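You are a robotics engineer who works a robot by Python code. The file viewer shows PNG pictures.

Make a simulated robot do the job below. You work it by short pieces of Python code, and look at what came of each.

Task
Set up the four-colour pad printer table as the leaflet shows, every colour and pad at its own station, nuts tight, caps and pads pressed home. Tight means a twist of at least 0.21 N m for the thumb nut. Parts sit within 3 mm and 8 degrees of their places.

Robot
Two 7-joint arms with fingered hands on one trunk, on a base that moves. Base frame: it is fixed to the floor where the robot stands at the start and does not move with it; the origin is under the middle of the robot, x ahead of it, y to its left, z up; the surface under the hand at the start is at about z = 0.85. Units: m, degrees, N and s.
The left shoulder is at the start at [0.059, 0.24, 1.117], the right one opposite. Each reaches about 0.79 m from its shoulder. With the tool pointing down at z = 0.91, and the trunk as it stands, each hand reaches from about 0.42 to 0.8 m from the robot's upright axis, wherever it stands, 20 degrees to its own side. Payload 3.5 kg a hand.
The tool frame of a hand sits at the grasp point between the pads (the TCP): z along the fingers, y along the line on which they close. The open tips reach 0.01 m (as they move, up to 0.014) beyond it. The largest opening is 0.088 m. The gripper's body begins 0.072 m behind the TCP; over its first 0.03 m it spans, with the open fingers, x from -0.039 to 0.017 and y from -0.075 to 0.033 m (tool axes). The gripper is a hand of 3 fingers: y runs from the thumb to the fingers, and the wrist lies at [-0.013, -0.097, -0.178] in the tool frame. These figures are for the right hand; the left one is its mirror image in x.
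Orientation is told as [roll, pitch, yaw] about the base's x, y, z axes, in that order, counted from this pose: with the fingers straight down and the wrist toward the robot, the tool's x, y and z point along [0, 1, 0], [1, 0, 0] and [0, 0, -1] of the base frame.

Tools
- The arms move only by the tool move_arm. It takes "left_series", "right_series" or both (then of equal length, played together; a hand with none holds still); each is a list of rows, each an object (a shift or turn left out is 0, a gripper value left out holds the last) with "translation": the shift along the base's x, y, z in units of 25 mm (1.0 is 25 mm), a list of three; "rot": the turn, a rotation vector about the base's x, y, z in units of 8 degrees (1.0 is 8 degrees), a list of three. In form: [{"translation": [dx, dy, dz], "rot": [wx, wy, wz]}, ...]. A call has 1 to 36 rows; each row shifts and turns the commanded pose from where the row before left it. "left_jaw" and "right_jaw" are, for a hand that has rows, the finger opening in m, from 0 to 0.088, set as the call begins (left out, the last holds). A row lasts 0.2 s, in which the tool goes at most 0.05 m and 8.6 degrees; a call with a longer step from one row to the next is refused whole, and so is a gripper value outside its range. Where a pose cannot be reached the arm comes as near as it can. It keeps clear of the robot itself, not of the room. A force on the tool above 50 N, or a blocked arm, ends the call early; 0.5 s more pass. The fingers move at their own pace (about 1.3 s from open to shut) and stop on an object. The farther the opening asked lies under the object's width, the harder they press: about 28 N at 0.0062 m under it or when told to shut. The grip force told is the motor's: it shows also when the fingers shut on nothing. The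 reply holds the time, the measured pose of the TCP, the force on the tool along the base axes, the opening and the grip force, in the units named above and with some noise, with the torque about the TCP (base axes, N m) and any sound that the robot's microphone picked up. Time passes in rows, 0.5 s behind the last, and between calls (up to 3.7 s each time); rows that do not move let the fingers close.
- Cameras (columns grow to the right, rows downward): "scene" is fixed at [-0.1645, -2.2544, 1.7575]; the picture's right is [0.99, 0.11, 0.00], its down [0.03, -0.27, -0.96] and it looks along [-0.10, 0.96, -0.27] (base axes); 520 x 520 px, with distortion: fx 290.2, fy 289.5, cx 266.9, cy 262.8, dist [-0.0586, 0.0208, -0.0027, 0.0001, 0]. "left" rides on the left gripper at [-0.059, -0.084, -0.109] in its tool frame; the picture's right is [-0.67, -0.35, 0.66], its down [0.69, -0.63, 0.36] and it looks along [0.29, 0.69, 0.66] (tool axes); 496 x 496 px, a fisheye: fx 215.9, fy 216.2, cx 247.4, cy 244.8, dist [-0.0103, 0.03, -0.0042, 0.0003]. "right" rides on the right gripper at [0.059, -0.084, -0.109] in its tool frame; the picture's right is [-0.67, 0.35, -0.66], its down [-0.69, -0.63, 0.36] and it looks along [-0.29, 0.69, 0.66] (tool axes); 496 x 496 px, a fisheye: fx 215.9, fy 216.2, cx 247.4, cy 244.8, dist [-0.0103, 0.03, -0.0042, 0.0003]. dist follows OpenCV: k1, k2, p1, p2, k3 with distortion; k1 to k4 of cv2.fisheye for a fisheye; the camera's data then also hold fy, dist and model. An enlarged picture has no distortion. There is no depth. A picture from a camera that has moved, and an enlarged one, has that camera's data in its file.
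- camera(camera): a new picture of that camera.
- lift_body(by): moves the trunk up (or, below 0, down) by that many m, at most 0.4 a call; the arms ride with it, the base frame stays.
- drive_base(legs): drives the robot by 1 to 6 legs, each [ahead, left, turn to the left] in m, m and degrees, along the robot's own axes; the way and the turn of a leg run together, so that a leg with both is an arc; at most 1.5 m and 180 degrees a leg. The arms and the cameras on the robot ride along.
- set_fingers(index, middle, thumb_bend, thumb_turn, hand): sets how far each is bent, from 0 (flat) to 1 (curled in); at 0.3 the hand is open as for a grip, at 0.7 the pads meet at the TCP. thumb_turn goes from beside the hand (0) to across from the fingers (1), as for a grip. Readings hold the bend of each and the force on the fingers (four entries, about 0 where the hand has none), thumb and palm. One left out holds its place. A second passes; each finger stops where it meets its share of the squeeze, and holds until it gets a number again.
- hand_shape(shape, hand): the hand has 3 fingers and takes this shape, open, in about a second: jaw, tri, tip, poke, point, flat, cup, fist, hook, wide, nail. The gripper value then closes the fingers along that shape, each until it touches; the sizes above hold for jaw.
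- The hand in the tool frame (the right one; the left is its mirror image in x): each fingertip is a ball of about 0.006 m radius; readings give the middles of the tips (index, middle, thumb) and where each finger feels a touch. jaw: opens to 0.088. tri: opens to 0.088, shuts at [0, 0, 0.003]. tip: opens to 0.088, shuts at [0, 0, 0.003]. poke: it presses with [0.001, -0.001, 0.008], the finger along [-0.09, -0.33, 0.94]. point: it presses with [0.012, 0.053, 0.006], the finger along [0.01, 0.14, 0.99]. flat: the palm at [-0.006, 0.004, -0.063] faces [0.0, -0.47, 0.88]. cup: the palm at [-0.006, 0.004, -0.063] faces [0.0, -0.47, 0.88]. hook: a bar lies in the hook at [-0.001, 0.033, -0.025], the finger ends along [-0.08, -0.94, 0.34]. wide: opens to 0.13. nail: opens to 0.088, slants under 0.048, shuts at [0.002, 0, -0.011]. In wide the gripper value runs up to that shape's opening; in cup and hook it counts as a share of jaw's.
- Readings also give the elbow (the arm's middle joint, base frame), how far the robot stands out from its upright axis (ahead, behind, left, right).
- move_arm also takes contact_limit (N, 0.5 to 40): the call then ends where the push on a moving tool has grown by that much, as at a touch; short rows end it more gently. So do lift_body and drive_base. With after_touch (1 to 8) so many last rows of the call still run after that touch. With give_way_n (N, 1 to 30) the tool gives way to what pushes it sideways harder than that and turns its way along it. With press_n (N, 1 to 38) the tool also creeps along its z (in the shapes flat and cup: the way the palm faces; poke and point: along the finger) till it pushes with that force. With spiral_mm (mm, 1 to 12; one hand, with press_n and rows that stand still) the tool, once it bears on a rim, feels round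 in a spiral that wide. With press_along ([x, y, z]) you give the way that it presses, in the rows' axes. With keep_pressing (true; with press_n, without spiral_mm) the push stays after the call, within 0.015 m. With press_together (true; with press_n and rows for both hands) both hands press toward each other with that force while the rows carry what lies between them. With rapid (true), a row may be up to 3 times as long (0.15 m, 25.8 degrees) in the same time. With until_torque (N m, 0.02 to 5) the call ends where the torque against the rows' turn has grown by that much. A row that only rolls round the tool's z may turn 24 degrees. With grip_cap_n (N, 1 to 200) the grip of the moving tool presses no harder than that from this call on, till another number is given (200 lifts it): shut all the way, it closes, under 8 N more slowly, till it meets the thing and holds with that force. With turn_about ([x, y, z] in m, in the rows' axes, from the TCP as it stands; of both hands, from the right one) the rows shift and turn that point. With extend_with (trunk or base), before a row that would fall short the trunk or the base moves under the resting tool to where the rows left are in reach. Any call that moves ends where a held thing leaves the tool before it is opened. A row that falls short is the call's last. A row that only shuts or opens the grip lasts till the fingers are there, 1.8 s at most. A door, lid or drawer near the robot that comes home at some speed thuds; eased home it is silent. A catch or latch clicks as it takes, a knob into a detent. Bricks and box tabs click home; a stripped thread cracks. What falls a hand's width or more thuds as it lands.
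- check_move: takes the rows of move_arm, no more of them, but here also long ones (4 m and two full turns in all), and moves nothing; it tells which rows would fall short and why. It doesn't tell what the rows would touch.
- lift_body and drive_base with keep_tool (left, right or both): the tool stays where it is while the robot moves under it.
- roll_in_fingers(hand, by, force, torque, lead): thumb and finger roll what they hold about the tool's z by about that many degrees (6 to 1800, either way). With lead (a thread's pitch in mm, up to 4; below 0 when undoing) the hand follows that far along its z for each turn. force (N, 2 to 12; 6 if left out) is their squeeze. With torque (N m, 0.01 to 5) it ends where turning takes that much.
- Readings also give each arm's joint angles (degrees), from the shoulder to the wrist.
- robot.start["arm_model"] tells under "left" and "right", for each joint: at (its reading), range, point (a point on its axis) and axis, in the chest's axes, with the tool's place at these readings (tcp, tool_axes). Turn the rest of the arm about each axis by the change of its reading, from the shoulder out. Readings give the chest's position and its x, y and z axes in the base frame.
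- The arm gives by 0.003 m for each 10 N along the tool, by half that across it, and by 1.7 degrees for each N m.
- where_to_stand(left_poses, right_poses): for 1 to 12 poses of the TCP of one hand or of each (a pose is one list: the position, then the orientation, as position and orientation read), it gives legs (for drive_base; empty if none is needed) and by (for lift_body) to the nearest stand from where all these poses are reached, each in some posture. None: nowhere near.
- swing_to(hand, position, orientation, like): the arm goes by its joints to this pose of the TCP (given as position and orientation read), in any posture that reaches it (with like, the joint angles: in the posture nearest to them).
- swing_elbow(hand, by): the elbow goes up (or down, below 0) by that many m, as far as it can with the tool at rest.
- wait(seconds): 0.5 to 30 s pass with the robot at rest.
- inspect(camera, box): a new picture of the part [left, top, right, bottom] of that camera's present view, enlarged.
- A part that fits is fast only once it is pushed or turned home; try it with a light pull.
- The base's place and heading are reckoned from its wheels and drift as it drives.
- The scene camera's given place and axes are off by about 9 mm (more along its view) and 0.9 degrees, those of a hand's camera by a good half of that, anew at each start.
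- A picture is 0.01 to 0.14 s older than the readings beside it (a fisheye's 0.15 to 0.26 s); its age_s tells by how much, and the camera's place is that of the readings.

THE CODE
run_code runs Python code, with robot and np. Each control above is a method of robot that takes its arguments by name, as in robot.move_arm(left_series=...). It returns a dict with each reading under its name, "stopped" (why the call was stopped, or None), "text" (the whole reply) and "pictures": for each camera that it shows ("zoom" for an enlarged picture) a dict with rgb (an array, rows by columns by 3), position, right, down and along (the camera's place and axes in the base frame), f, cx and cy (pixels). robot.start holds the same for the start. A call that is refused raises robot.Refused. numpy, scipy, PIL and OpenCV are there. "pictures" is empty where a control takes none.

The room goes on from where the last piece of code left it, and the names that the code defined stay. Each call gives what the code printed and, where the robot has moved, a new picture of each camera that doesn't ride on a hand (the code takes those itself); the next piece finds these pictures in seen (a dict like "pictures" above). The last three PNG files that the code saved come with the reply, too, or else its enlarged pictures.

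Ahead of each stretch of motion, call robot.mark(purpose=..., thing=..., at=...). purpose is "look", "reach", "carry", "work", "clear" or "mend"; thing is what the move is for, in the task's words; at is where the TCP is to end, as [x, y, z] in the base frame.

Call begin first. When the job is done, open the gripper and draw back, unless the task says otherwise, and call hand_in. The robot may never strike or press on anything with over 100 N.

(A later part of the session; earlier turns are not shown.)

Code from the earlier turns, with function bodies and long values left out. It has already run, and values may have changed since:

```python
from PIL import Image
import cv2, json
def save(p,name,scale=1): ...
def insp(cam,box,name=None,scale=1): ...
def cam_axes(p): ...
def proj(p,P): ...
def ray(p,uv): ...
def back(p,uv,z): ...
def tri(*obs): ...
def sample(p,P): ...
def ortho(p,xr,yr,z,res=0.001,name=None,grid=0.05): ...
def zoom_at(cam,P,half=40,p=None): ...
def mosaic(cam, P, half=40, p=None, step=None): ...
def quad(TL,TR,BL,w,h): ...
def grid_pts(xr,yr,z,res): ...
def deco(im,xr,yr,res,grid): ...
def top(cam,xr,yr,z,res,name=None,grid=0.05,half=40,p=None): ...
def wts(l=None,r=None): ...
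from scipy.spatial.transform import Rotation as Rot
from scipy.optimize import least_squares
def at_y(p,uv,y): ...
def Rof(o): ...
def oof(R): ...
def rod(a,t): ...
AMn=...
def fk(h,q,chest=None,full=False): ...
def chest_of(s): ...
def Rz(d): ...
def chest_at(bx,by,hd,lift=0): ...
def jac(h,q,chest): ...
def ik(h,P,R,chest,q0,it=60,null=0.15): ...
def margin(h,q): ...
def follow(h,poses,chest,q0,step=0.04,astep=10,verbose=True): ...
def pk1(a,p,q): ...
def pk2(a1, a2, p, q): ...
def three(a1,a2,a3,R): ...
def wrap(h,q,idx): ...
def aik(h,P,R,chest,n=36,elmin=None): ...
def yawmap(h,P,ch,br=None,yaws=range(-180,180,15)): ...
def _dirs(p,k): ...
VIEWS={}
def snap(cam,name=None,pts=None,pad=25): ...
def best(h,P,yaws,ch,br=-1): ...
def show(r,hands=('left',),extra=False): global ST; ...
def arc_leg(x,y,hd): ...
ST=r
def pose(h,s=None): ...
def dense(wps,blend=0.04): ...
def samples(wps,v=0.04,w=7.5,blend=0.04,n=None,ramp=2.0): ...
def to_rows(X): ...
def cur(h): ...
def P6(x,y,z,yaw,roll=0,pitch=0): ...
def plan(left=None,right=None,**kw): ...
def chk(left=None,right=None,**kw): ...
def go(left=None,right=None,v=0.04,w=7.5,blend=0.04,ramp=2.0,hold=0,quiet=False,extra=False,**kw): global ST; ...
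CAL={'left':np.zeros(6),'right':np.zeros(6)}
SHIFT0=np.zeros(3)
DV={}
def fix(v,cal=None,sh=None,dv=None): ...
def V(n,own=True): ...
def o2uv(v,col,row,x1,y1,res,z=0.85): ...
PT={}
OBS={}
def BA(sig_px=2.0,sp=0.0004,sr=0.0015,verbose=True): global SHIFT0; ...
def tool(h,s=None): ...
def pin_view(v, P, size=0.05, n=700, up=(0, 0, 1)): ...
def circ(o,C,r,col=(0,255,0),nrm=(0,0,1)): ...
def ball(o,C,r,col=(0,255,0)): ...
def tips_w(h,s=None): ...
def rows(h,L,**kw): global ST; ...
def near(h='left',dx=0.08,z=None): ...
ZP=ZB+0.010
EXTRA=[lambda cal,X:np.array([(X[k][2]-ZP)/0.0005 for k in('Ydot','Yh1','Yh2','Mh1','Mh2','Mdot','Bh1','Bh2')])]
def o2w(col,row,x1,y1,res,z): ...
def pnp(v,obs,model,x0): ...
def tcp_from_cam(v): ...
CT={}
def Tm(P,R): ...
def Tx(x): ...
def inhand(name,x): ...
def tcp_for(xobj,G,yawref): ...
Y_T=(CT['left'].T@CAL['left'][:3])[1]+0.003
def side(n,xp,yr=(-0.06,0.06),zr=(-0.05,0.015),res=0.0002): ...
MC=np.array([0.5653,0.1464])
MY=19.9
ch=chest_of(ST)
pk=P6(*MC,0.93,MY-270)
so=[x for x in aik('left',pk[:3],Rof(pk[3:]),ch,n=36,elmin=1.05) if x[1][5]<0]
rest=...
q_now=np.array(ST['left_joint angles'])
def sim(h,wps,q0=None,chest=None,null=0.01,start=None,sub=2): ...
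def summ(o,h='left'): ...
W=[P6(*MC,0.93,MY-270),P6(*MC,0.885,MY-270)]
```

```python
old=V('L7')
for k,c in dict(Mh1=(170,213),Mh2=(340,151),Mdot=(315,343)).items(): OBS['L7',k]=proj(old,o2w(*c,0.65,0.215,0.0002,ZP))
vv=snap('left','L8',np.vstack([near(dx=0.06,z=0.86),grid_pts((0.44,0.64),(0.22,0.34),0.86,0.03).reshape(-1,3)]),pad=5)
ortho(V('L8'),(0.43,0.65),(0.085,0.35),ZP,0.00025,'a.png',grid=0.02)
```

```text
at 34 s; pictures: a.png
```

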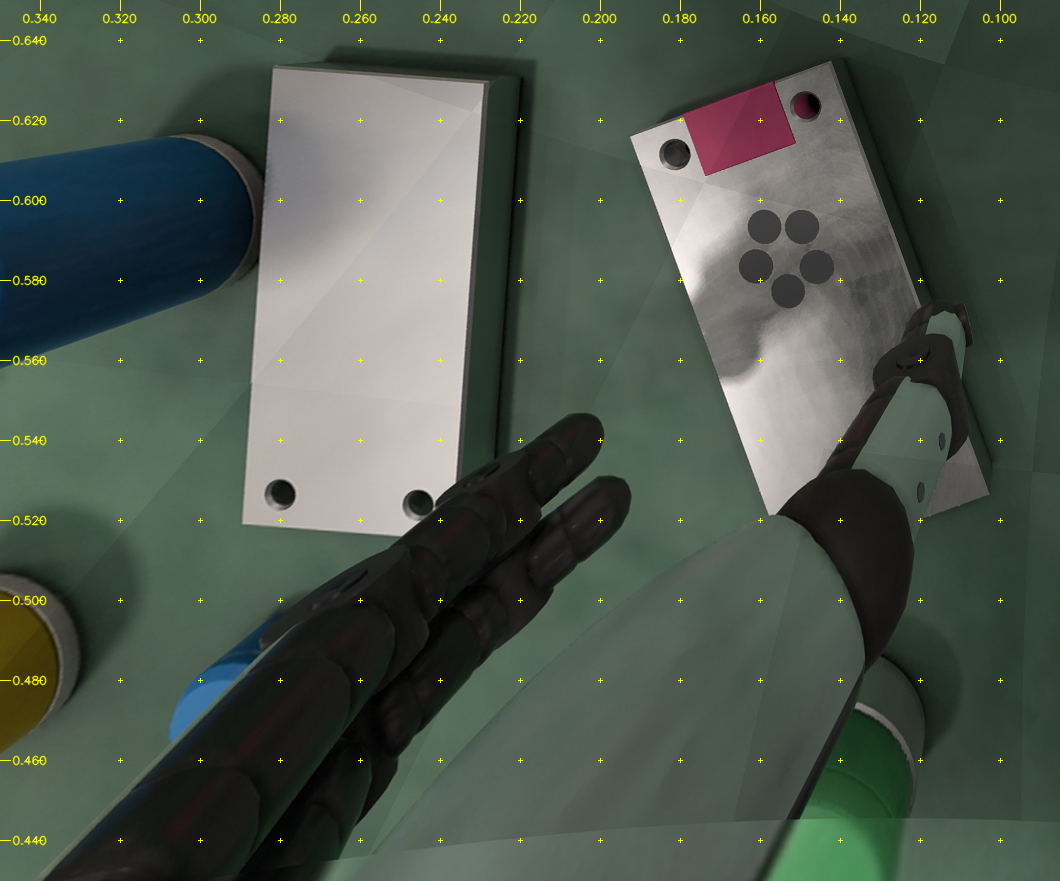

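```python
print(VIEWS['L8']['raw'])
r=show(robot.wait(seconds=0.5))
vv=snap('left','L9',np.vstack([near(dx=0.06,z=0.86),grid_pts((0.44,0.64),(0.22,0.34),0.86,0.03).reshape(-1,3)]),pad=5); print(vv['raw'])
ortho(V('L9'),(0.43,0.65),(0.085,0.35),ZP,0.00025,'a.png',grid=0.02)
print(fk('left',ST['left_joint angles'],chest_of(ST))[0], tcp_from_cam(vv)[0],oof(tcp_from_cam(vv)[1]))
```

```text
{'position': array([0.6497, 0.0892, 0.9948]), 'right': array([ 0.7472, -0.0914, -0.6583]), 'down': array([-0.4281, -0.8238, -0.3715]), 'along': array([-0.5083,  0.5594, -0.6547])}
t=34.0 stopped=None
 left pos [0.5645, 0.1459, 0.887] ori [0.0, -0.5, 110.2] F [0.1, -0.1, -0.2] T [-0.02, 0.0, -0.01] w 0.0672 grip 0.1 elbow [0.6, 0.32, 1.16] q [37, 68, -58, 112, 135, -138, -100]
 base [0.1167, 0.1081, -46.1] chest [0.1097, 0.1121, 1.2448]
 left_mean force: [-0.23, 0.1, 0.07]
 right_mean force: [0.17, -0.14, -0.05]
{'position': array([0.6497, 0.087 , 0.9947]), 'right': array([ 0.7485, -0.0888, -0.6573]), 'down': array([-0.4251, -0.8249, -0.3727]), 'along': array([-0.509 ,  0.5583, -0.6551])}
[0.56151863 0.14635621 0.88914987] [0.56536968 0.14652088 0.88623958] [ -0.24260631  -0.53454266 110.23574319]
at 34 s; pictures: scene, a.png
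```

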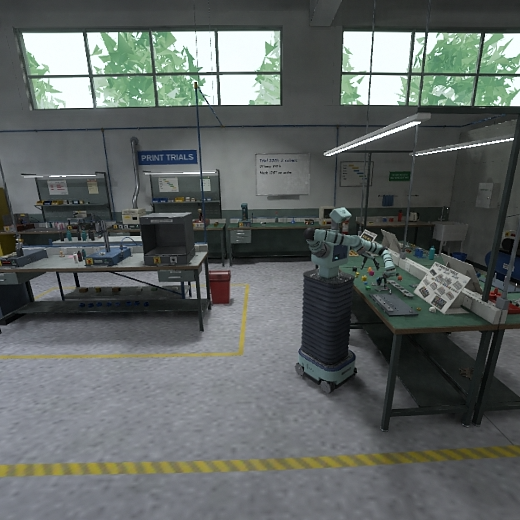

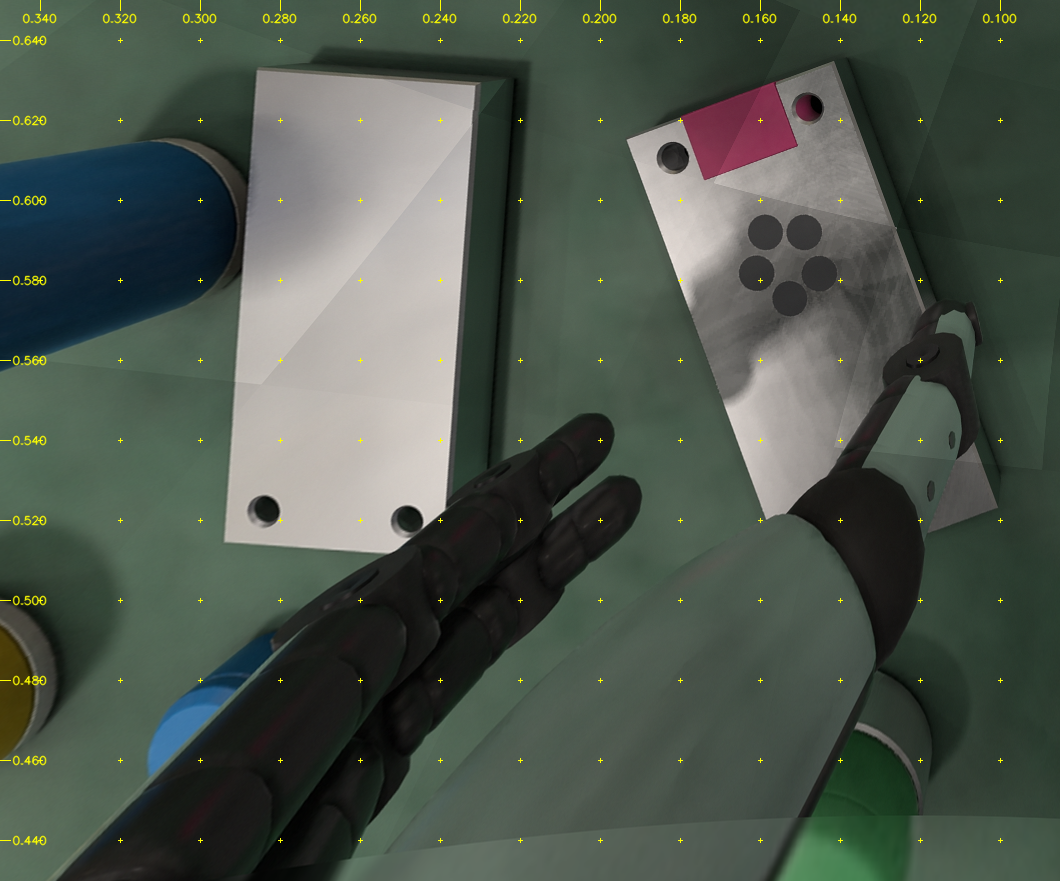

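```python
old=V('L9')
for k,c in dict(Mh1=(673,158),Mh2=(807,107),Mdot=(786.8,261.6),Fh1=(263,511),Fh2=(407,521),Fc1=(225,541),Fc2=(257,69),Fc3=(476,84)).items():
    OBS['L9',k]=proj(old,o2w(*c,0.65,0.35,0.00025,ZP)); PT.setdefault(k,o2w(*c,0.65,0.35,0.00025,ZP))
old=fix(VIEWS['L7'],np.r_[-0.0003,0.0001,-0.0035,np.radians([0.22,0.11,-0.48])])
for k,c in dict(Fh1=(283,653),Fh2=(373,659),Fc1=(259,672),Fc2=(281,376),Fc3=(418,386)).items(): OBS['L7',k]=proj(old,o2w(*c,0.78,0.40,0.0004,ZP))
OBS['L7','barL']=proj(old,o2w(164,179,0.78,0.40,0.0004,ZP))
import inspect as _i
LOOSE={'L2':5,'R2':3,'L1':2,'R1':2}
def BA(sig_px=2.0,sp=0.0008,sr=0.0015,verbose=True):
    global SHIFT0
    vs=sorted({v for v,_ in OBS}); ps=sorted({k for _,k in OBS if sum(1 for v in vs if (v,k) in OBS)>=2})
    idx={v:np.array([i for i,k in enumerate(ps) if (v,k) in OBS],int) for v in vs}; UV={v:np.array([OBS[v,ps[i]] for i in idx[v]]) for v in vs}
    x0=np.r_[CAL['left'],CAL['right'],SHIFT0,np.concatenate([DV.get(v,np.zeros(6)) for v in vs]),np.concatenate([PT[k] for k in ps])]
    lite={v:{k:x for k,x in VIEWS[v].items() if k!='rgb'} for v in vs}; ls=np.array([LOOSE.get(v,1) for v in vs])[:,None]
    def unpack(x): return {'left':x[:6],'right':x[6:12]},x[12:15],x[15:15+6*len(vs)].reshape(-1,6),x[15+6*len(vs):].reshape(-1,3)
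    def f(x,parts=False):
        cal,sh,dv,X=unpack(x); R=[]
        for j,v in enumerate(vs):
            if len(idx[v])==0: R.append(np.zeros(0)); continue
            c=fix(lite[v],cal[lite[v]['cam']],sh if v in('L0','R0') else None,dv[j]); e=(proj(c,X[idx[v]])-UV[v])/sig_px
            if not parts: n=np.linalg.norm(e,axis=1,keepdims=True); e=e*np.sqrt(2*(np.sqrt(1+n*n)-1))/np.maximum(n,1e-9)
            R.append(e.ravel())
        if parts: return R
        pr=np.r_[[0.004]*3,[0.008]*3]; Xd=dict(zip(ps,X))
        return np.concatenate(R+[cal['left']/pr,cal['right']/pr,sh/np.array([.01,.01,.02]),(dv/np.r_[[sp]*3,[sr]*3]/ls).ravel()]+[np.atleast_1d(g(cal,Xd)) for g in EXTRA])
    s=least_squares(f,x0,x_scale=0.001,max_nfev=30); cal,sh,dv,X=unpack(s.x)
    CAL.update(cal); SHIFT0=sh
    for j,v in enumerate(vs): DV[v]=dv[j]
    for k,x in zip(ps,X): PT[k]=x
    R=f(s.x,True); RES={}
    for v,e in zip(vs,R):
        for i,ee in zip(idx[v],e.reshape(-1,2)): RES[v,ps[i]]=np.linalg.norm(ee)*sig_px
    if verbose:
        sd=np.sqrt(np.diag(np.linalg.inv(s.jac.T@s.jac)))
        for h,o in(('left',0),('right',6)): print(h,'tool shift',(CT[h].T@cal[h][:3]*1e3).round(1),np.degrees(cal[h][3:]).round(2),'sd',(sd[o:o+3]*1e3).round(1),np.degrees(sd[o+3:o+6]).round(2))
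        print('shift0',(sh*[1e3,1e3,57.3]).round(2))
        for j,v in enumerate(vs): print(v,len(idx[v]),'med px %.1f'%np.median([RES[v,ps[i]] for i in idx[v]]),(dv[j][:3]*1e3).round(1),np.degrees(dv[j][3:]).round(2))
    return RES
EXTRA=[lambda cal,X:np.array([(X[k][2]-ZP)/0.0005 for k in('Ydot','Yh1','Yh2','Mh1','Mh2','Mdot','Bh1','Bh2','Fh1','Fh2','Fc1','Fc2','Fc3')]),
       lambda cal,X:np.array([(np.linalg.norm(X[a]-X[b])-0.036)/0.0002 for a,b in(('Yh1','Yh2'),('Mh1','Mh2'),('Bh1','Bh2'),('Fh1','Fh2'))]),
       lambda cal,X:((CT['left'].T@cal['left'][:3])[1]-Y_T)/0.001]
RES=BA()
for k in('Mh1','Mh2','Mdot','Fh1','Fh2','Fc1','Fc2','Fc3','p3','p4','p8','stL','stR','peg2','peg4','cBR','barL','barR','Bh1','Bh2'): print(k,PT[k].round(4))
```

```text
left tool shift [ 0.6  0.5 -2.2] [ 0.19  0.14 -0.52] sd [0.9 0.8 0.9] [0.18 0.18 0.19]
right tool shift [7.  3.5 5.7] [0.1  0.15 0.02] sd [1.9 1.6 1.7] [0.21 0.17 0.19]
shift0 [-1.29  2.68 -1.32]
L0 15 med px 0.6 [ 0.1  0.  -0.4] [0.03 0.01 0.01]
L1 16 med px 0.8 [-0.  -1.6  0.9] [-0.02 -0.02 -0.11]
L2 10 med px 0.5 [-0.5  0.5  0.9] [ 0.06 -0.07 -0.09]
L7 9 med px 0.6 [ 0.2  0.3 -0.1] [-0.04  0.01 -0.01]
L9 8 med px 0.8 [-0.2  0.1  0.1] [ 0.02 -0.01  0.01]
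R0 19 med px 0.7 [ 0.  -0.3  0.1] [ 0.01  0.   -0.  ]
R1 11 med px 0.6 [-1.7 -0.2  0.4] [-0.05 -0.04  0.  ]
R2 10 med px 0.4 [ 1.3  1.3 -0.7] [-0.    0.13  0.  ]
Mh1 [0.6088 0.1816 0.8603]
Mh2 [0.6214 0.1478 0.8605]
Mdot [0.5829 0.1528 0.8605]
Fh1 [0.5204 0.2846 0.8602]
Fh2 [0.5179 0.2487 0.8602]
Fc1 [0.5128 0.2942 0.8602]
Fc2 [0.631  0.2856 0.8603]
Fc3 [0.6272 0.2309 0.8602]
p3 [ 0.5239 -0.122   0.8738]
p4 [ 0.5275 -0.1575  0.874 ]
p8 [ 0.5451 -0.3093  0.8745]
stL [0.5877 0.001  0.9094]
stR [ 0.627  -0.3375  0.9095]
peg2 [ 0.468  -0.1463  0.8882]
peg4 [ 0.486  -0.2978  0.8881]
cBR [ 0.6714 -0.3569  0.8671]
barL [0.7007 0.3311 0.87  ]
barR [ 0.7402 -0.0068  0.8702]
Bh1 [0.8497 0.2523 0.8603]
Bh2 [0.8577 0.2172 0.8603]
at 34 s; pictures: none, as the robot has not moved
```

```python
def held_view(name,zrel=-0.001,file=None,xr=(-0.066,0.066),yr=(-0.036,0.036),res=0.00012):
    # plate-plane picture in the tool frame: columns +x, rows +y
    P,R=tcp_from_cam(VIEWS[name]); xs=np.arange(xr[0],xr[1],res); ys=np.arange(yr[0],yr[1],res); Y,X=np.meshgrid(ys,xs,indexing='ij')
    im=sample(V(name,own=False),P+np.stack([X,Y,np.full_like(X,zrel)],-1)@R.T)
    if file: Image.fromarray(im).save(file)
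    return im
def held_uv(name,c,zrel=-0.001,xr=(-0.066,0.066),yr=(-0.036,0.036),res=0.00012):
    P,R=tcp_from_cam(VIEWS[name]); return proj(V(name,own=False),P+R@np.array([xr[0]+c[0]*res,yr[0]+c[1]*res,zrel]))
def snap_hand(name,pts=None):
    p=robot.camera(camera='left')['pictures']['left']; P,R=tcp_from_cam({'raw':p,'cam':'left'})
    g=np.array([[a,b,0] for a in np.linspace(-0.062,0.062,9) for b in(-0.03,0,0.03)])@R.T+P
    return snap('left',name,g if pts is None else np.vstack([g,np.asarray(pts).reshape(-1,3)]),pad=3)
r=go([P6(0.5667,0.1471,0.8635,-250)],v=0.012,quiet=True)
r=rows('left',[[0,0,0]]*5,press_n=3)
r=rows('left',[[0,0,0]]*5,press_n=3,left_jaw=0.0,grip_cap_n=10)
snap_hand('M0')
robot.mark(purpose='carry',thing='magenta plate',at=[0.575,-0.137,0.8755])
r=rows('left',[[0,0,0.001]]+[[0,0,0.003]]*3+[[0,0,0.001]]+[[0,0,0]]*2)
snap_hand('M1')
Image.fromarray(np.vstack([held_view('M0'),held_view('M1')])).save('a.png')
```

```text
t=36.6 stopped=None
 left pos [0.5677, 0.1478, 0.8596] ori [0.1, -0.1, 110.1] F [0.5, 0.3, 0.7] T [0.02, 0.04, -0.03] w 0.0673 grip 0.1 elbow [0.59, 0.32, 1.13] q [34, 65, -57, 108, 129, -136, -103]
   tips [[-0.0051, 0.0396, 0.0032], [0.0082, 0.0396, 0.0032], [0.0001, -0.0401, 0.0032]] ff [0.0, 1.1, 0.0, 0.0, 0.1, 0.1]
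 base [0.1167, 0.1081, -46.1] chest [0.1096, 0.1121, 1.2448]
 left_mean force: [0.08, 0.26, 0.27]
 left_touch: [None, [0.0067, 0.039, 0.0104], None]
 right_mean force: [0.21, -0.14, -0.23]
 left joints allow a turn about the tool's z of: [80.0, -150.0]
t=38.8 stopped=None
 left pos [0.5678, 0.1478, 0.8594] ori [0.1, -0.1, 110.1] F [-1.2, 1.2, 2.8] T [0.06, 0.06, 0.01] w 0.0511 grip 9.7 elbow [0.59, 0.32, 1.13] q [34, 65, -57, 108, 129, -136, -104]
   tips [[-0.0054, 0.0309, 0.003], [0.0085, 0.0308, 0.0029], [-0.0008, -0.0327, 0.0039]] ff [6.9, 5.9, 0.1, 0.0, 10.0, 0.0]
 base [0.1167, 0.1081, -46.1] chest [0.1106, 0.113, 1.2449]
 left_mean force: [-1.23, 0.85, 3.37]
 left_touch: [[-0.006, 0.0271, 0.0035], [0.0079, 0.0278, 0.0059], [-0.0011, -0.0302, 0.003]]
 right_mean force: [-0.2, 0.21, -0.02]
 left joints allow a turn about the tool's z of: [80.0, -150.0]
t=40.3 stopped=None
 left pos [0.5672, 0.1475, 0.8692] ori [0.1, 0.0, 110.1] F [-0.3, 0.0, -6.5] T [0.0, -0.01, 0.02] w 0.0512 grip 9.6 elbow [0.59, 0.33, 1.14] q [35, 66, -58, 110, 131, -136, -103]
   tips [[-0.0055, 0.0299, 0.0031], [0.0085, 0.0308, 0.0029], [-0.0008, -0.0327, 0.0039]] ff [6.7, 2.9, 0.0, 0.0, 9.5, 0.0]
 base [0.1167, 0.1081, -46.1] chest [0.1114, 0.1119, 1.2456]
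 left_mean force: [0.47, -0.07, -5.3]
 left_touch: [[-0.0056, 0.0272, 0.0024], [0.0086, 0.0271, 0.0026], [0.0001, -0.0292, 0.0038]]
 right_mean force: [-0.2, 0.19, -0.19]
 left joints allow a turn about the tool's z of: [80.0, -150.0]
at 40 s; pictures: scene, a.png
```

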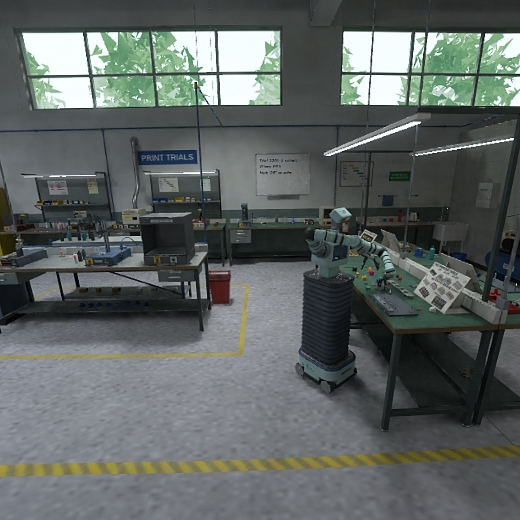

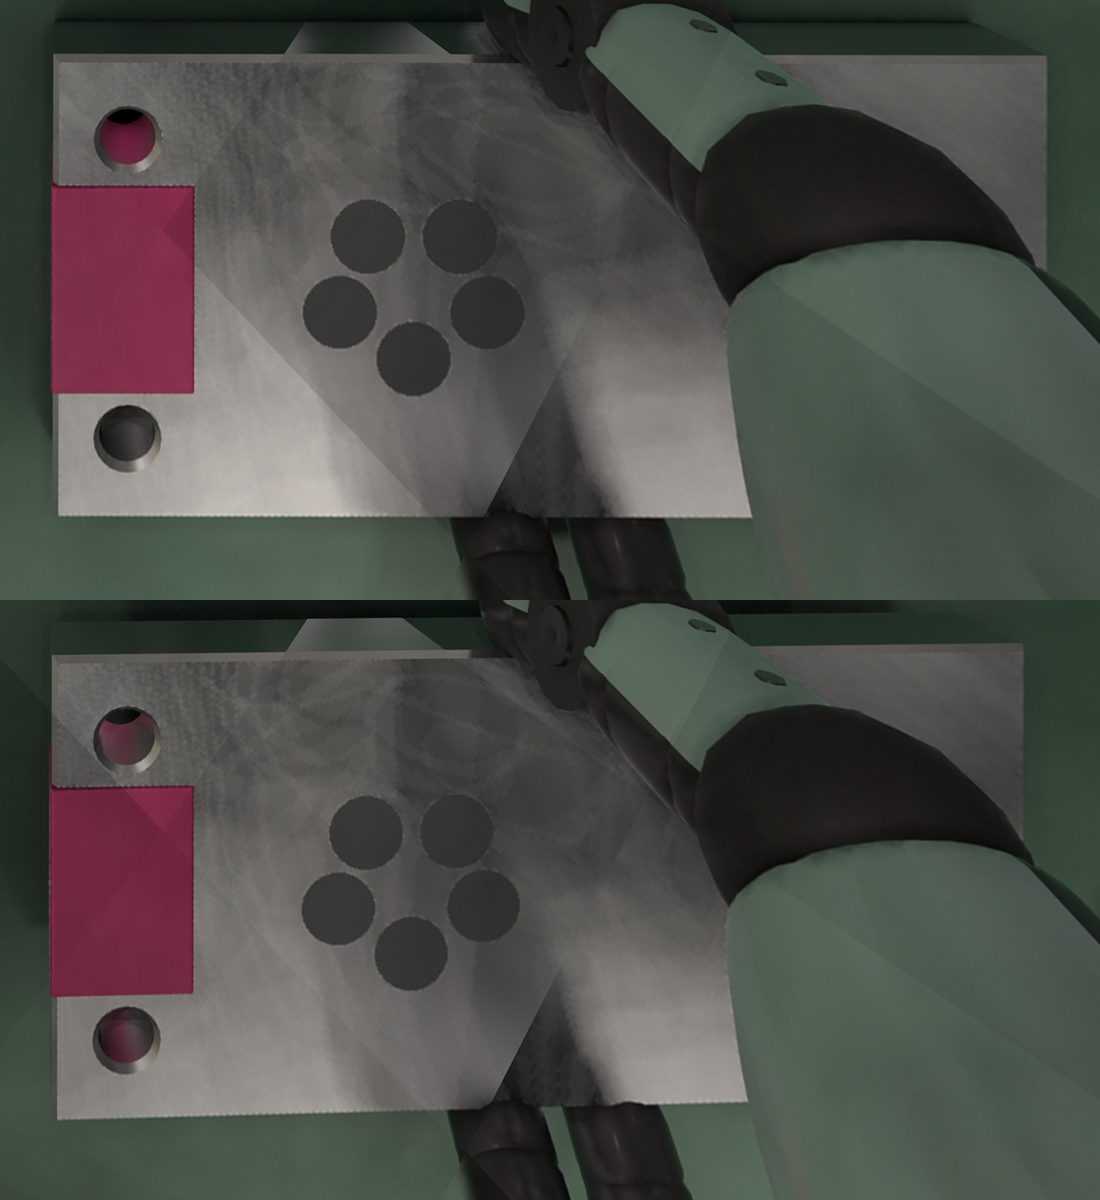

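```python
r=show(robot.wait(seconds=3),extra=True)
snap_hand('M2')
Image.fromarray(np.vstack([held_view('M1'),held_view('M2')])).save('a.png')
```

```text
t=43.3 stopped=None
 left pos [0.5671, 0.1475, 0.869] ori [0.2, 0.0, 110.1] F [-0.4, 0.0, -5.8] T [0.0, 0.0, 0.01] w 0.0512 grip 9.8 elbow [0.59, 0.33, 1.14] q [35, 66, -58, 110, 131, -136, -103]
   tips [[-0.0055, 0.0299, 0.0031], [0.0085, 0.0308, 0.0029], [-0.0008, -0.0327, 0.0039]] ff [6.7, 2.9, 0.0, 0.0, 9.5, 0.0]
 base [0.1167, 0.1081, -46.1] chest [0.1114, 0.1119, 1.2456]
 left_mean force: [-0.11, -0.2, -5.46]
 left_touch: [[-0.005, 0.027, 0.0033], [0.0089, 0.0268, 0.0033], [-0.0002, -0.0287, 0.0026]]
 right_mean force: [0.01, -0.01, 0.18]
at 43 s; pictures: scene, a.png
```

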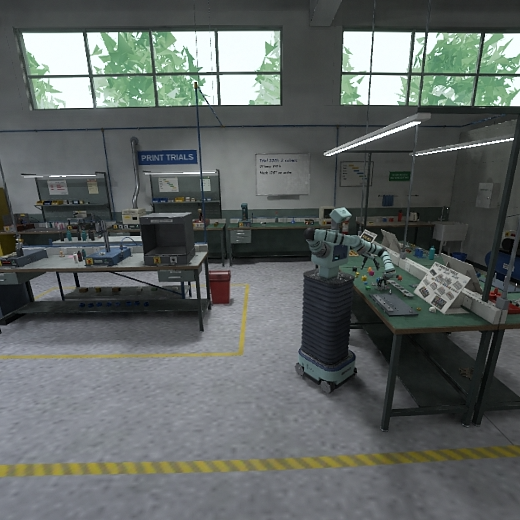

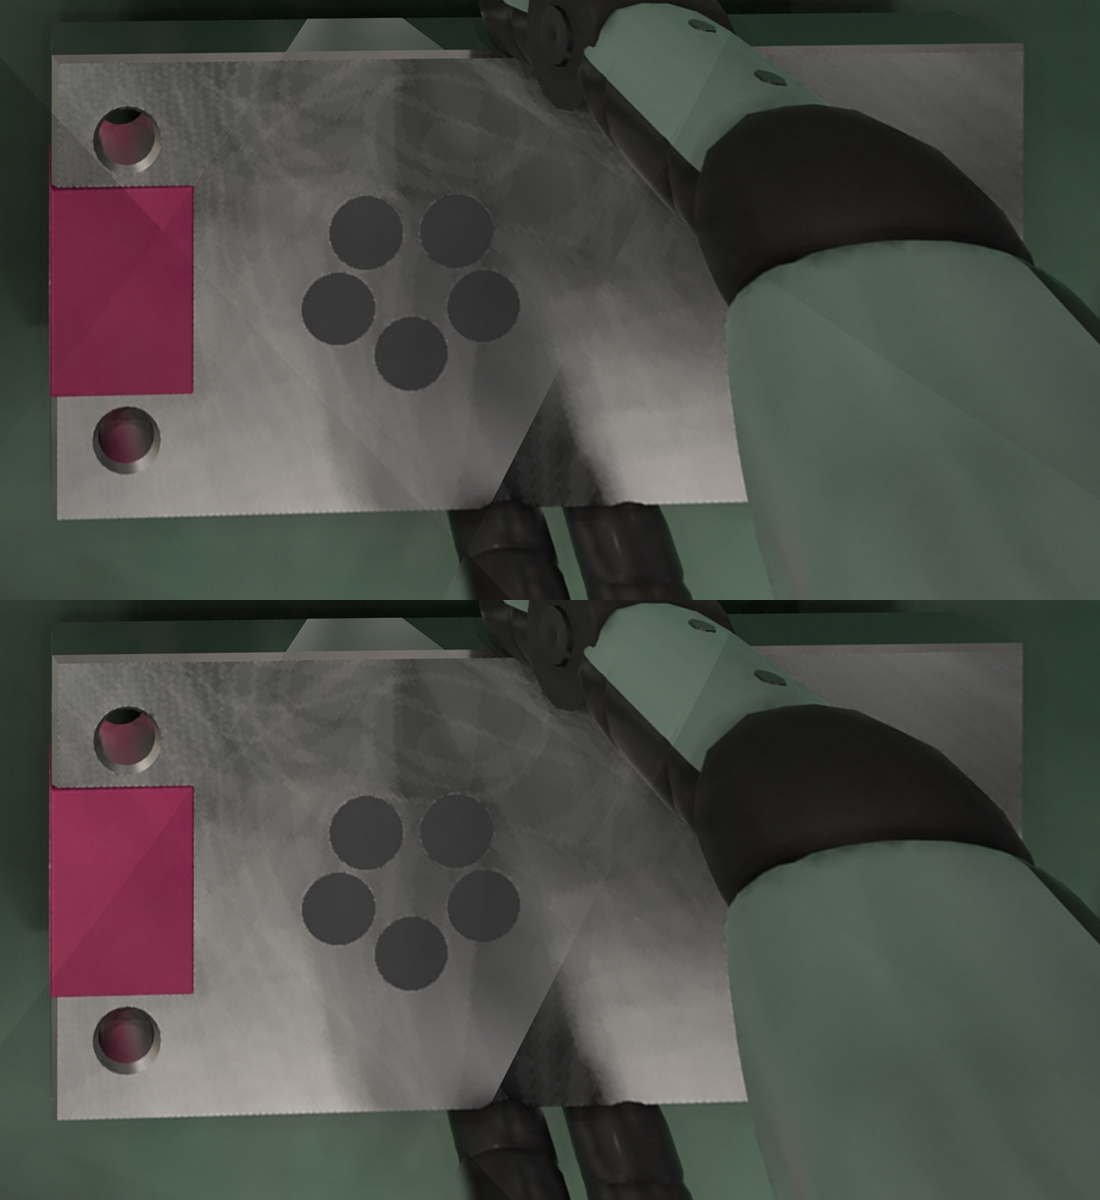

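```python
r=rows('left',[[0,0,0]]*4,left_jaw=0.0,grip_cap_n=15)
snap_hand('M3')
Image.fromarray(np.vstack([held_view('M2'),held_view('M3')])).save('a.png')
```

```text
t=44.4 stopped=None
 left pos [0.5671, 0.1475, 0.869] ori [0.2, 0.0, 110.1] F [0.1, 0.4, -4.7] T [0.01, 0.01, 0.03] w 0.0495 grip 14.9 elbow [0.59, 0.33, 1.14] q [35, 66, -58, 110, 131, -136, -103]
   tips [[-0.0055, 0.0294, 0.0026], [0.0087, 0.03, 0.0032], [0.0004, -0.034, 0.0033]] ff [9.2, 4.5, 0.0, 0.1, 13.8, 0.0]
 base [0.1167, 0.1081, -46.1] chest [0.1114, 0.1119, 1.2456]
 left_mean force: [-0.12, 0.06, -5.58]
 left_touch: [[-0.0044, 0.0257, 0.0031], [0.0081, 0.0254, 0.0032], [0.0005, -0.0303, 0.0026]]
 right_mean force: [0.1, -0.1, -0.03]
 left joints allow a turn about the tool's z of: [80.0, -150.0]
at 44 s; pictures: scene, a.png
```

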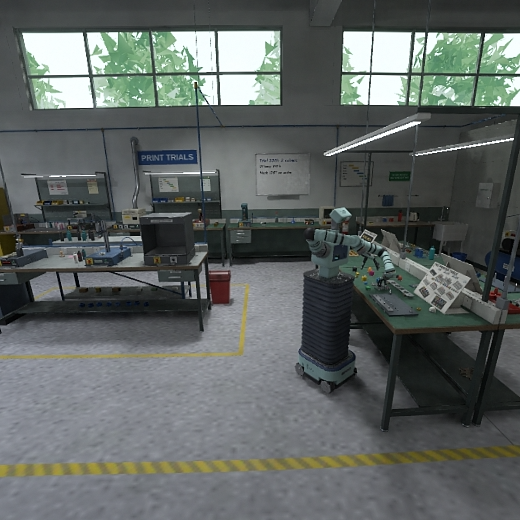

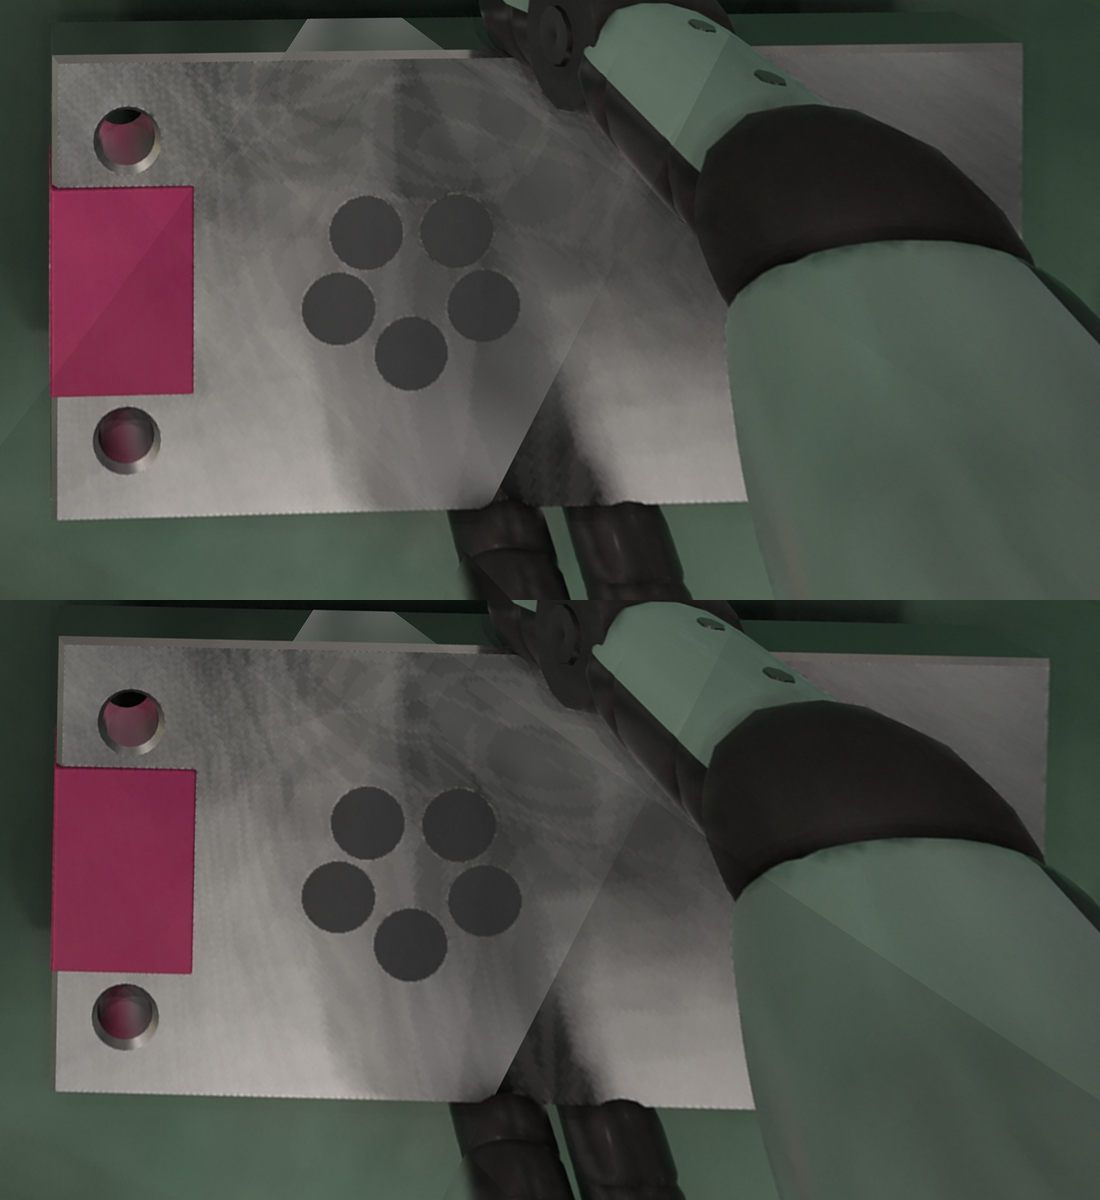

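```python
W=[P6(0.567,0.1475,0.870,-83.5)]
chk(W); print(summ(sim('left',W)))
r=go(W,w=5.5,ramp=3,hold=2,extra=True)
snap_hand('M4')
Image.fromarray(np.vstack([held_view('M3'),held_view('M4')])).save('a.png')
```

```text
25 rows: every row is in reach
left fingertips at the last pose, as now bent (base frame): [[0.565, 0.118, 0.867], [0.578, 0.119, 0.867], [0.563, 0.181, 0.867]]
minmarg 21 err 0.000 maxdq 15 elbow min [0.59 0.32 1.14] end q [-14.  90. -29. 123.  65. -20.   8.] elbow [0.52 0.46 1.23]
t=51.7 stopped=None
 left pos [0.5674, 0.147, 0.8693] ori [-0.6, 0.3, -83.8] F [1.0, 0.2, -6.0] T [-0.03, 0.0, 0.01] w 0.0491 grip 15.0 elbow [0.52, 0.46, 1.23] q [-14, 89, -28, 124, 67, -21, 6]
   tips [[-0.0055, 0.0294, 0.0026], [0.0096, 0.0296, 0.0031], [0.0004, -0.034, 0.0033]] ff [9.3, 4.6, 0.1, 0.0, 13.9, 0.0]
 base [0.1167, 0.1081, -46.1] chest [0.11, 0.1143, 1.2471]
 left_mean force: [-0.24, 0.0, -5.1]
 left_touch: [[-0.0045, 0.0262, 0.0028], [0.0098, 0.027, 0.0027], [0.0, -0.0304, 0.0036]]
 right_mean force: [-0.25, 0.15, -0.02]
 left joints allow a turn about the tool's z of: [0.0, -140.0]
at 52 s; pictures: scene, a.png
```

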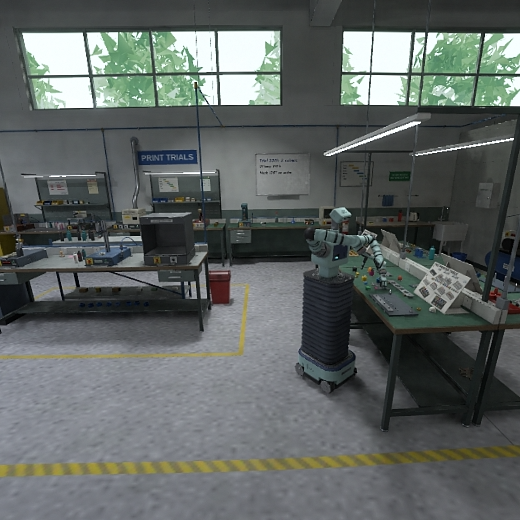

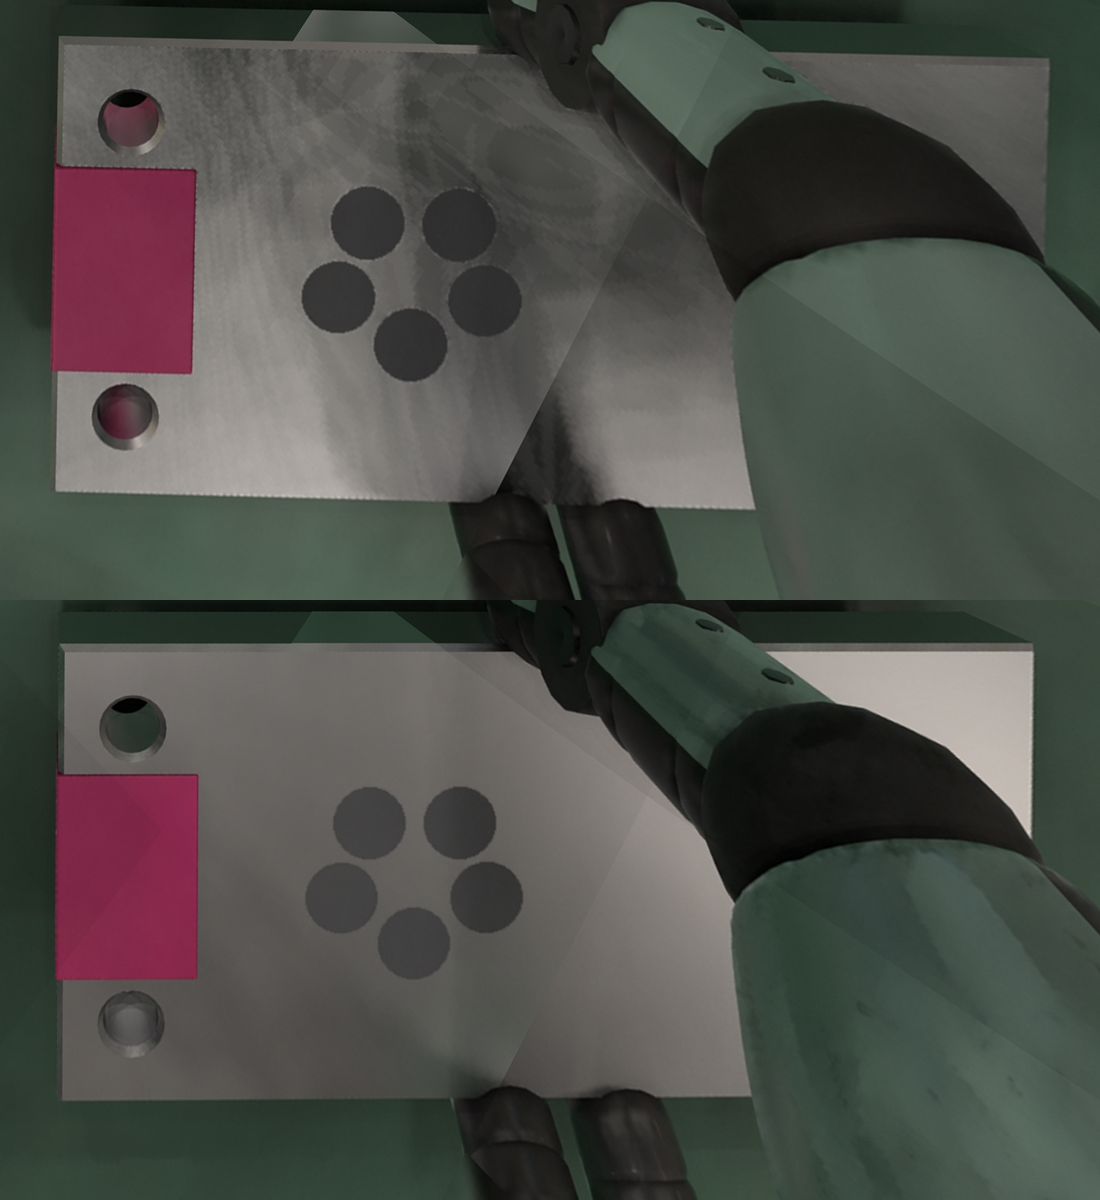

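```python
from scipy.ndimage import map_coordinates, gaussian_filter1d
def line_pts(a,b,n):
    a=np.array(a,float); b=np.array(b,float); d=(b-a)/np.linalg.norm(b-a); nn=np.array([d[1],-d[0],0])
    return [(a+(b-a)*t,nn) for t in np.linspace(0,1,n)]
def circ_pts(c,r,n,a0=0,a1=360):
    return [(np.array(c)+r*np.array([np.cos(t),np.sin(t),0]),np.array([np.cos(t),np.sin(t),0])) for t in np.radians(np.linspace(a0,a1,n,endpoint=False))]
def edge_fit(v,model,x0,search=(0.0025,0.001,0.0005,0.0004),fixed=None,draw=None,prior=None):
    M=np.array([m[0] for m in model]); N=np.array([m[1] for m in model]); x=np.array(x0,float); img=v['rgb']
    fr=[i for i in range(6) if fixed is None or i not in fixed]
    for sr in search:
        R=Rot.from_euler('xyz',x[3:],degrees=True).as_matrix(); Pw=M@R.T+x[:3]; Nw=N@R.T
        u0=proj(v,Pw); Tw=np.cross(Nw,R[:,2]); tt=proj(v,Pw+1e-4*Tw)-u0; tt/=np.linalg.norm(tt,axis=1)[:,None]; n2=np.stack([tt[:,1],-tt[:,0]],1)
        pxm=np.abs(((proj(v,Pw+1e-4*Nw)-u0)*n2).sum(1))/1e-4; L=max(sr*np.median(pxm),2.5); s=np.arange(-L-3,L+3.01,0.25)
        prof=0
        for k in(-2,-1,0,1,2):
            q=(u0[:,None,:]+s[None,:,None]*n2[:,None,:]+k*tt[:,None,:]).astype(np.float32)
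            prof=prof+cv2.remap(img,q[...,0],q[...,1],cv2.INTER_LINEAR).astype(float)/5
        g=np.linalg.norm(gaussian_filter1d(prof,3,axis=1,order=1),axis=2)*4; g[:,np.abs(s)>L]=0
        j=(g*np.exp(-0.5*(s/L)**2)).argmax(1); st=g[np.arange(len(j)),j]; ok=(st>1.5)&(np.abs(s[j])<L-0.3); tgt=u0+s[j][:,None]*n2
        def f(y):
            xx=x.copy(); xx[fr]=y
            e=((proj(v,M[ok]@Rot.from_euler('xyz',xx[3:],degrees=True).as_matrix().T+xx[:3])-tgt[ok])*n2[ok]).sum(1)
            return e if prior is None else np.r_[e,(xx-prior[0])/prior[1]]
        so=least_squares(f,x[fr],loss='cauchy',f_scale=max(0.7,L/6),x_scale=np.array([.001]*3+[1]*3)[fr]); x[fr]=so.x
    e=so.fun[:ok.sum()]
    if draw is not None:
        R=Rot.from_euler('xyz',x[3:],degrees=True).as_matrix(); Pw=M@R.T+x[:3]; c=(Pw.max(0)+Pw.min(0))/2
        o=pin_view(v,c,np.linalg.norm(Pw.max(0)-Pw.min(0))*1.1,draw[1]); good=np.zeros(len(M),bool); good[np.where(ok)[0][np.abs(e)<1.5]]=True
        for q,gd in zip(proj(o,Pw),good): cv2.circle(o['rgb'],(int(round(q[0])),int(round(q[1]))),1,(0,255,0) if gd else (255,0,0),-1)
        if draw[0]: Image.fromarray(o['rgb']).save(draw[0])
        edge_fit.last=o
    return x,(int((np.abs(e)<1.5).sum()),len(M),round(float(np.median(np.abs(e))),2))
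HW=0.0272; A0=-0.0083; A1=0.1101
PM=line_pts([A0+.002,HW,0],[0.04,HW,0],14)+line_pts([0.09,HW,0],[A1-.002,HW,0],8)+line_pts([A0+.002,-HW,0],[0.036,-HW,0],14)+line_pts([0.068,-HW,0],[0.072,-HW,0],2)\
  +line_pts([A1,0.005,0],[A1,HW-.002,0],10)+line_pts([A0,0.014,0],[A0,HW-.001,0],5)+line_pts([A0,-0.014,0],[A0,-HW+.001,0],5)+circ_pts([0,0.018,0],0.004,16)+circ_pts([0,-0.018,0],0.004,16)
def plate_in_hand(name,G0=None,draw=None,verbose=True):
    P,R=tcp_from_cam(VIEWS[name])
    if G0 is None: G0=Tm(np.array([-0.051,-0.0015,-0.001]),np.diag([1.,-1,-1]))
    T=Tm(P,R)@G0; x0=np.r_[T[:3,3],Rot.from_matrix(T[:3,:3]).as_euler('xyz',degrees=True)]
    x,q=edge_fit(V(name,own=False),PM,x0,draw=draw); G=inhand(name,x)
    if verbose:
        f=lambda a,b:((G@[a,b,0,1])[:3]*1e3).round(2)
        print(name,q,'centre',f(0.051,0),'z at thumb %.2f fingers %.2f front %.2f rear %.2f'%(f(0.051,0.0275)[2],f(0.051,-0.0275)[2],f(-0.009,0)[2],f(0.111,0)[2]),'world',x.round(4))
    return x,G
for n in('L3','L5','L6','M0','M1','M2','M3','M4'): x,G=plate_in_hand(n,draw=('a.png',800) if n=='M4' else None)
```

```text
L3 (78, 90, 0.26) centre [ 2.17 -0.02 -0.6 ] z at thumb 0.03 fingers -1.22 front -0.59 rear -0.61 world [ 0.5568  0.4326  0.8608 -1.3026  0.196   6.7172]
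L5 (79, 90, 0.27) centre [ 1.85 -1.6  -1.76] z at thumb -1.19 fingers -2.33 front -1.84 rear -1.68 world [ 0.5578  0.4347  0.8622 -1.4186  0.1801  6.9418]
L6 (63, 90, 0.38) centre [ 1.56 -1.95 -0.73] z at thumb -0.65 fingers -0.81 front -3.94 rear 2.49 world [ 0.5606  0.4367  0.8804 -0.2308  3.2079  6.1642]
M0 (81, 90, 0.28) centre [ 0.25 -2.32 -1.56] z at thumb -0.98 fingers -2.13 front -1.63 rear -1.48 world [   0.6155    0.1643    0.8605   -1.3289   -0.0482 -160.0607]
M1 (80, 90, 0.29) centre [ 0.07 -2.63 -0.7 ] z at thumb -0.19 fingers -1.21 front -2.48 rear 1.07 world [   0.6163    0.1625    0.8712   -1.0562    1.6794 -160.0397]
M2 (82, 90, 0.27) centre [ 0.1  -2.61 -0.65] z at thumb -0.14 fingers -1.17 front -2.51 rear 1.21 world [   0.6161    0.1624    0.8711   -1.0918    1.7383 -160.0705]
M3 (77, 90, 0.55) centre [ 0.08 -2.23 -0.22] z at thumb -0.13 fingers -0.31 front 0.99 rear -1.43 world [   0.616     0.1628    0.868    -0.2051   -1.1867 -160.0762]
M4 (89, 90, 0.08) centre [ 0.84 -2.02  0.42] z at thumb 0.25 fingers 0.59 front -0.34 rear 1.18 world [0.518  0.1442 0.871  0.5632 1.3882 5.8197]
at 52 s; pictures: a.png
```

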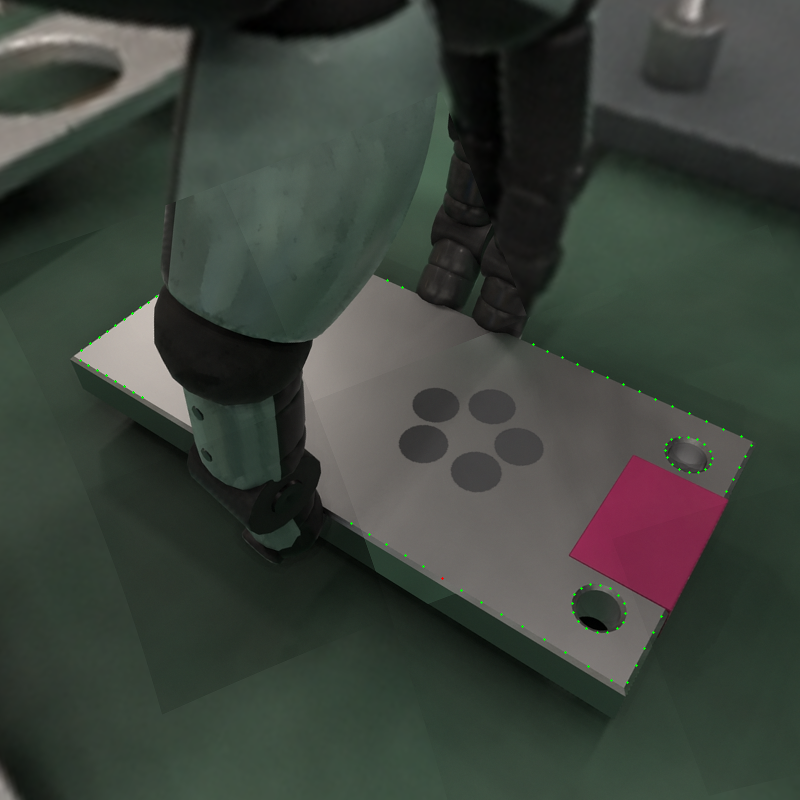

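```python
NW=HW+0.0008
PM=line_pts([A0+.002,NW,-.0008],[0.04,NW,-.0008],14)+line_pts([0.09,NW,-.0008],[A1-.002,NW,-.0008],8)+line_pts([A0+.002,-HW,0],[0.036,-HW,0],14)+line_pts([0.068,-HW,0],[0.072,-HW,0],2)\
  +line_pts([A1,0.005,0],[A1,HW-.002,0],10)+line_pts([A0,0.014,0],[A0,HW-.001,0],5)+line_pts([A0,-0.014,0],[A0,-HW+.001,0],5)+circ_pts([0,0.018,0],0.004,16)+circ_pts([0,-0.018,0],0.004,16)
for n in('L3','L5','L6','M0','M1','M2','M3','M4'): x,G=plate_in_hand(n)
r=go([P6(0.567,0.087,0.870,-83.5)],v=0.012,ramp=3,hold=2,extra=True)
snap_hand('M5'); x,G=plate_in_hand('M5')
```

```text
L3 (89, 90, 0.09) centre [ 2.2   1.17 -0.03] z at thumb -0.01 fingers -0.05 front 0.21 rear -0.27 world [ 0.557   0.4314  0.86   -0.0368 -0.0206  6.8145]
L5 (90, 90, 0.17) centre [ 1.89 -0.38 -1.15] z at thumb -1.16 fingers -1.15 front -0.95 rear -1.35 world [ 0.558   0.4334  0.8613 -0.219  -0.0884  7.0555]
L6 (71, 90, 0.6) centre [ 1.47 -0.04  0.64] z at thumb 0.76 fingers 0.52 front -0.90 rear 2.18 world [ 0.5608  0.4341  0.8776 -0.3042  1.6091  6.9957]
M0 (90, 90, 0.17) centre [ 0.28 -1.18 -1.03] z at thumb -1.10 fingers -0.95 front -0.96 rear -1.09 world [   0.615     0.1654    0.8599    0.0242   -0.1778 -160.0179]
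M1 (88, 90, 0.2) centre [ 0.13 -1.47 -0.16] z at thumb -0.29 fingers -0.03 front -1.82 rear 1.50 world [   0.6158    0.1636    0.8706    0.2749    1.5702 -160.011 ]
M2 (88, 90, 0.2) centre [ 0.15 -1.47 -0.13] z at thumb -0.25 fingers 0.00 front -1.87 rear 1.62 world [   0.6157    0.1635    0.8704    0.2511    1.6293 -160.031 ]
M3 (88, 90, 0.18) centre [ 0.4  -1.81 -0.26] z at thumb -0.51 fingers -0.01 front 0.10 rear -0.62 world [   0.6159    0.1623    0.8688    0.5085   -0.3762 -161.0785]
M4 (90, 90, 0.13) centre [ 0.84 -1.86  0.51] z at thumb 0.29 fingers 0.72 front -0.20 rear 1.21 world [0.518  0.144  0.8709 0.6543 1.3365 5.8206]
t=54.0 stopped=None
 left pos [0.5673, 0.0889, 0.8719] ori [0.3, -0.2, -83.4] F [-0.5, 1.2, -4.6] T [-0.02, -0.02, 0.01] w 0.0490 grip 15.1 elbow [0.53, 0.45, 1.17] q [-3, 78, -29, 124, 64, -37, 16]
   tips [[-0.0055, 0.0294, 0.0026], [0.0096, 0.0296, 0.0031], [0.0002, -0.0329, 0.0025]] ff [9.8, 4.7, 0.0, 0.0, 14.5, 0.1]
 base [0.1167, 0.1081, -46.1] chest [0.1099, 0.1141, 1.2471]
 left_mean force: [-0.08, 0.14, -5.2]
 left_touch: [[-0.0046, 0.0262, 0.0026], [0.0092, 0.0262, 0.0026], [0.0002, -0.0295, 0.0027]]
 right_mean force: [0.1, 0.02, 0.63]
 left joints allow a turn about the tool's z of: [250.0, -130.0]
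M5 (73, 90, 0.51) centre [ 0.15 -1.71  0.1 ] z at thumb -0.47 fingers 0.67 front -1.25 rear 1.46 world [0.5172 0.0854 0.8724 0.9863 1.2001 5.935 ]
at 54 s; pictures: scene, 547_zoom.png, 548_zoom.png, 549_zoom.png
```

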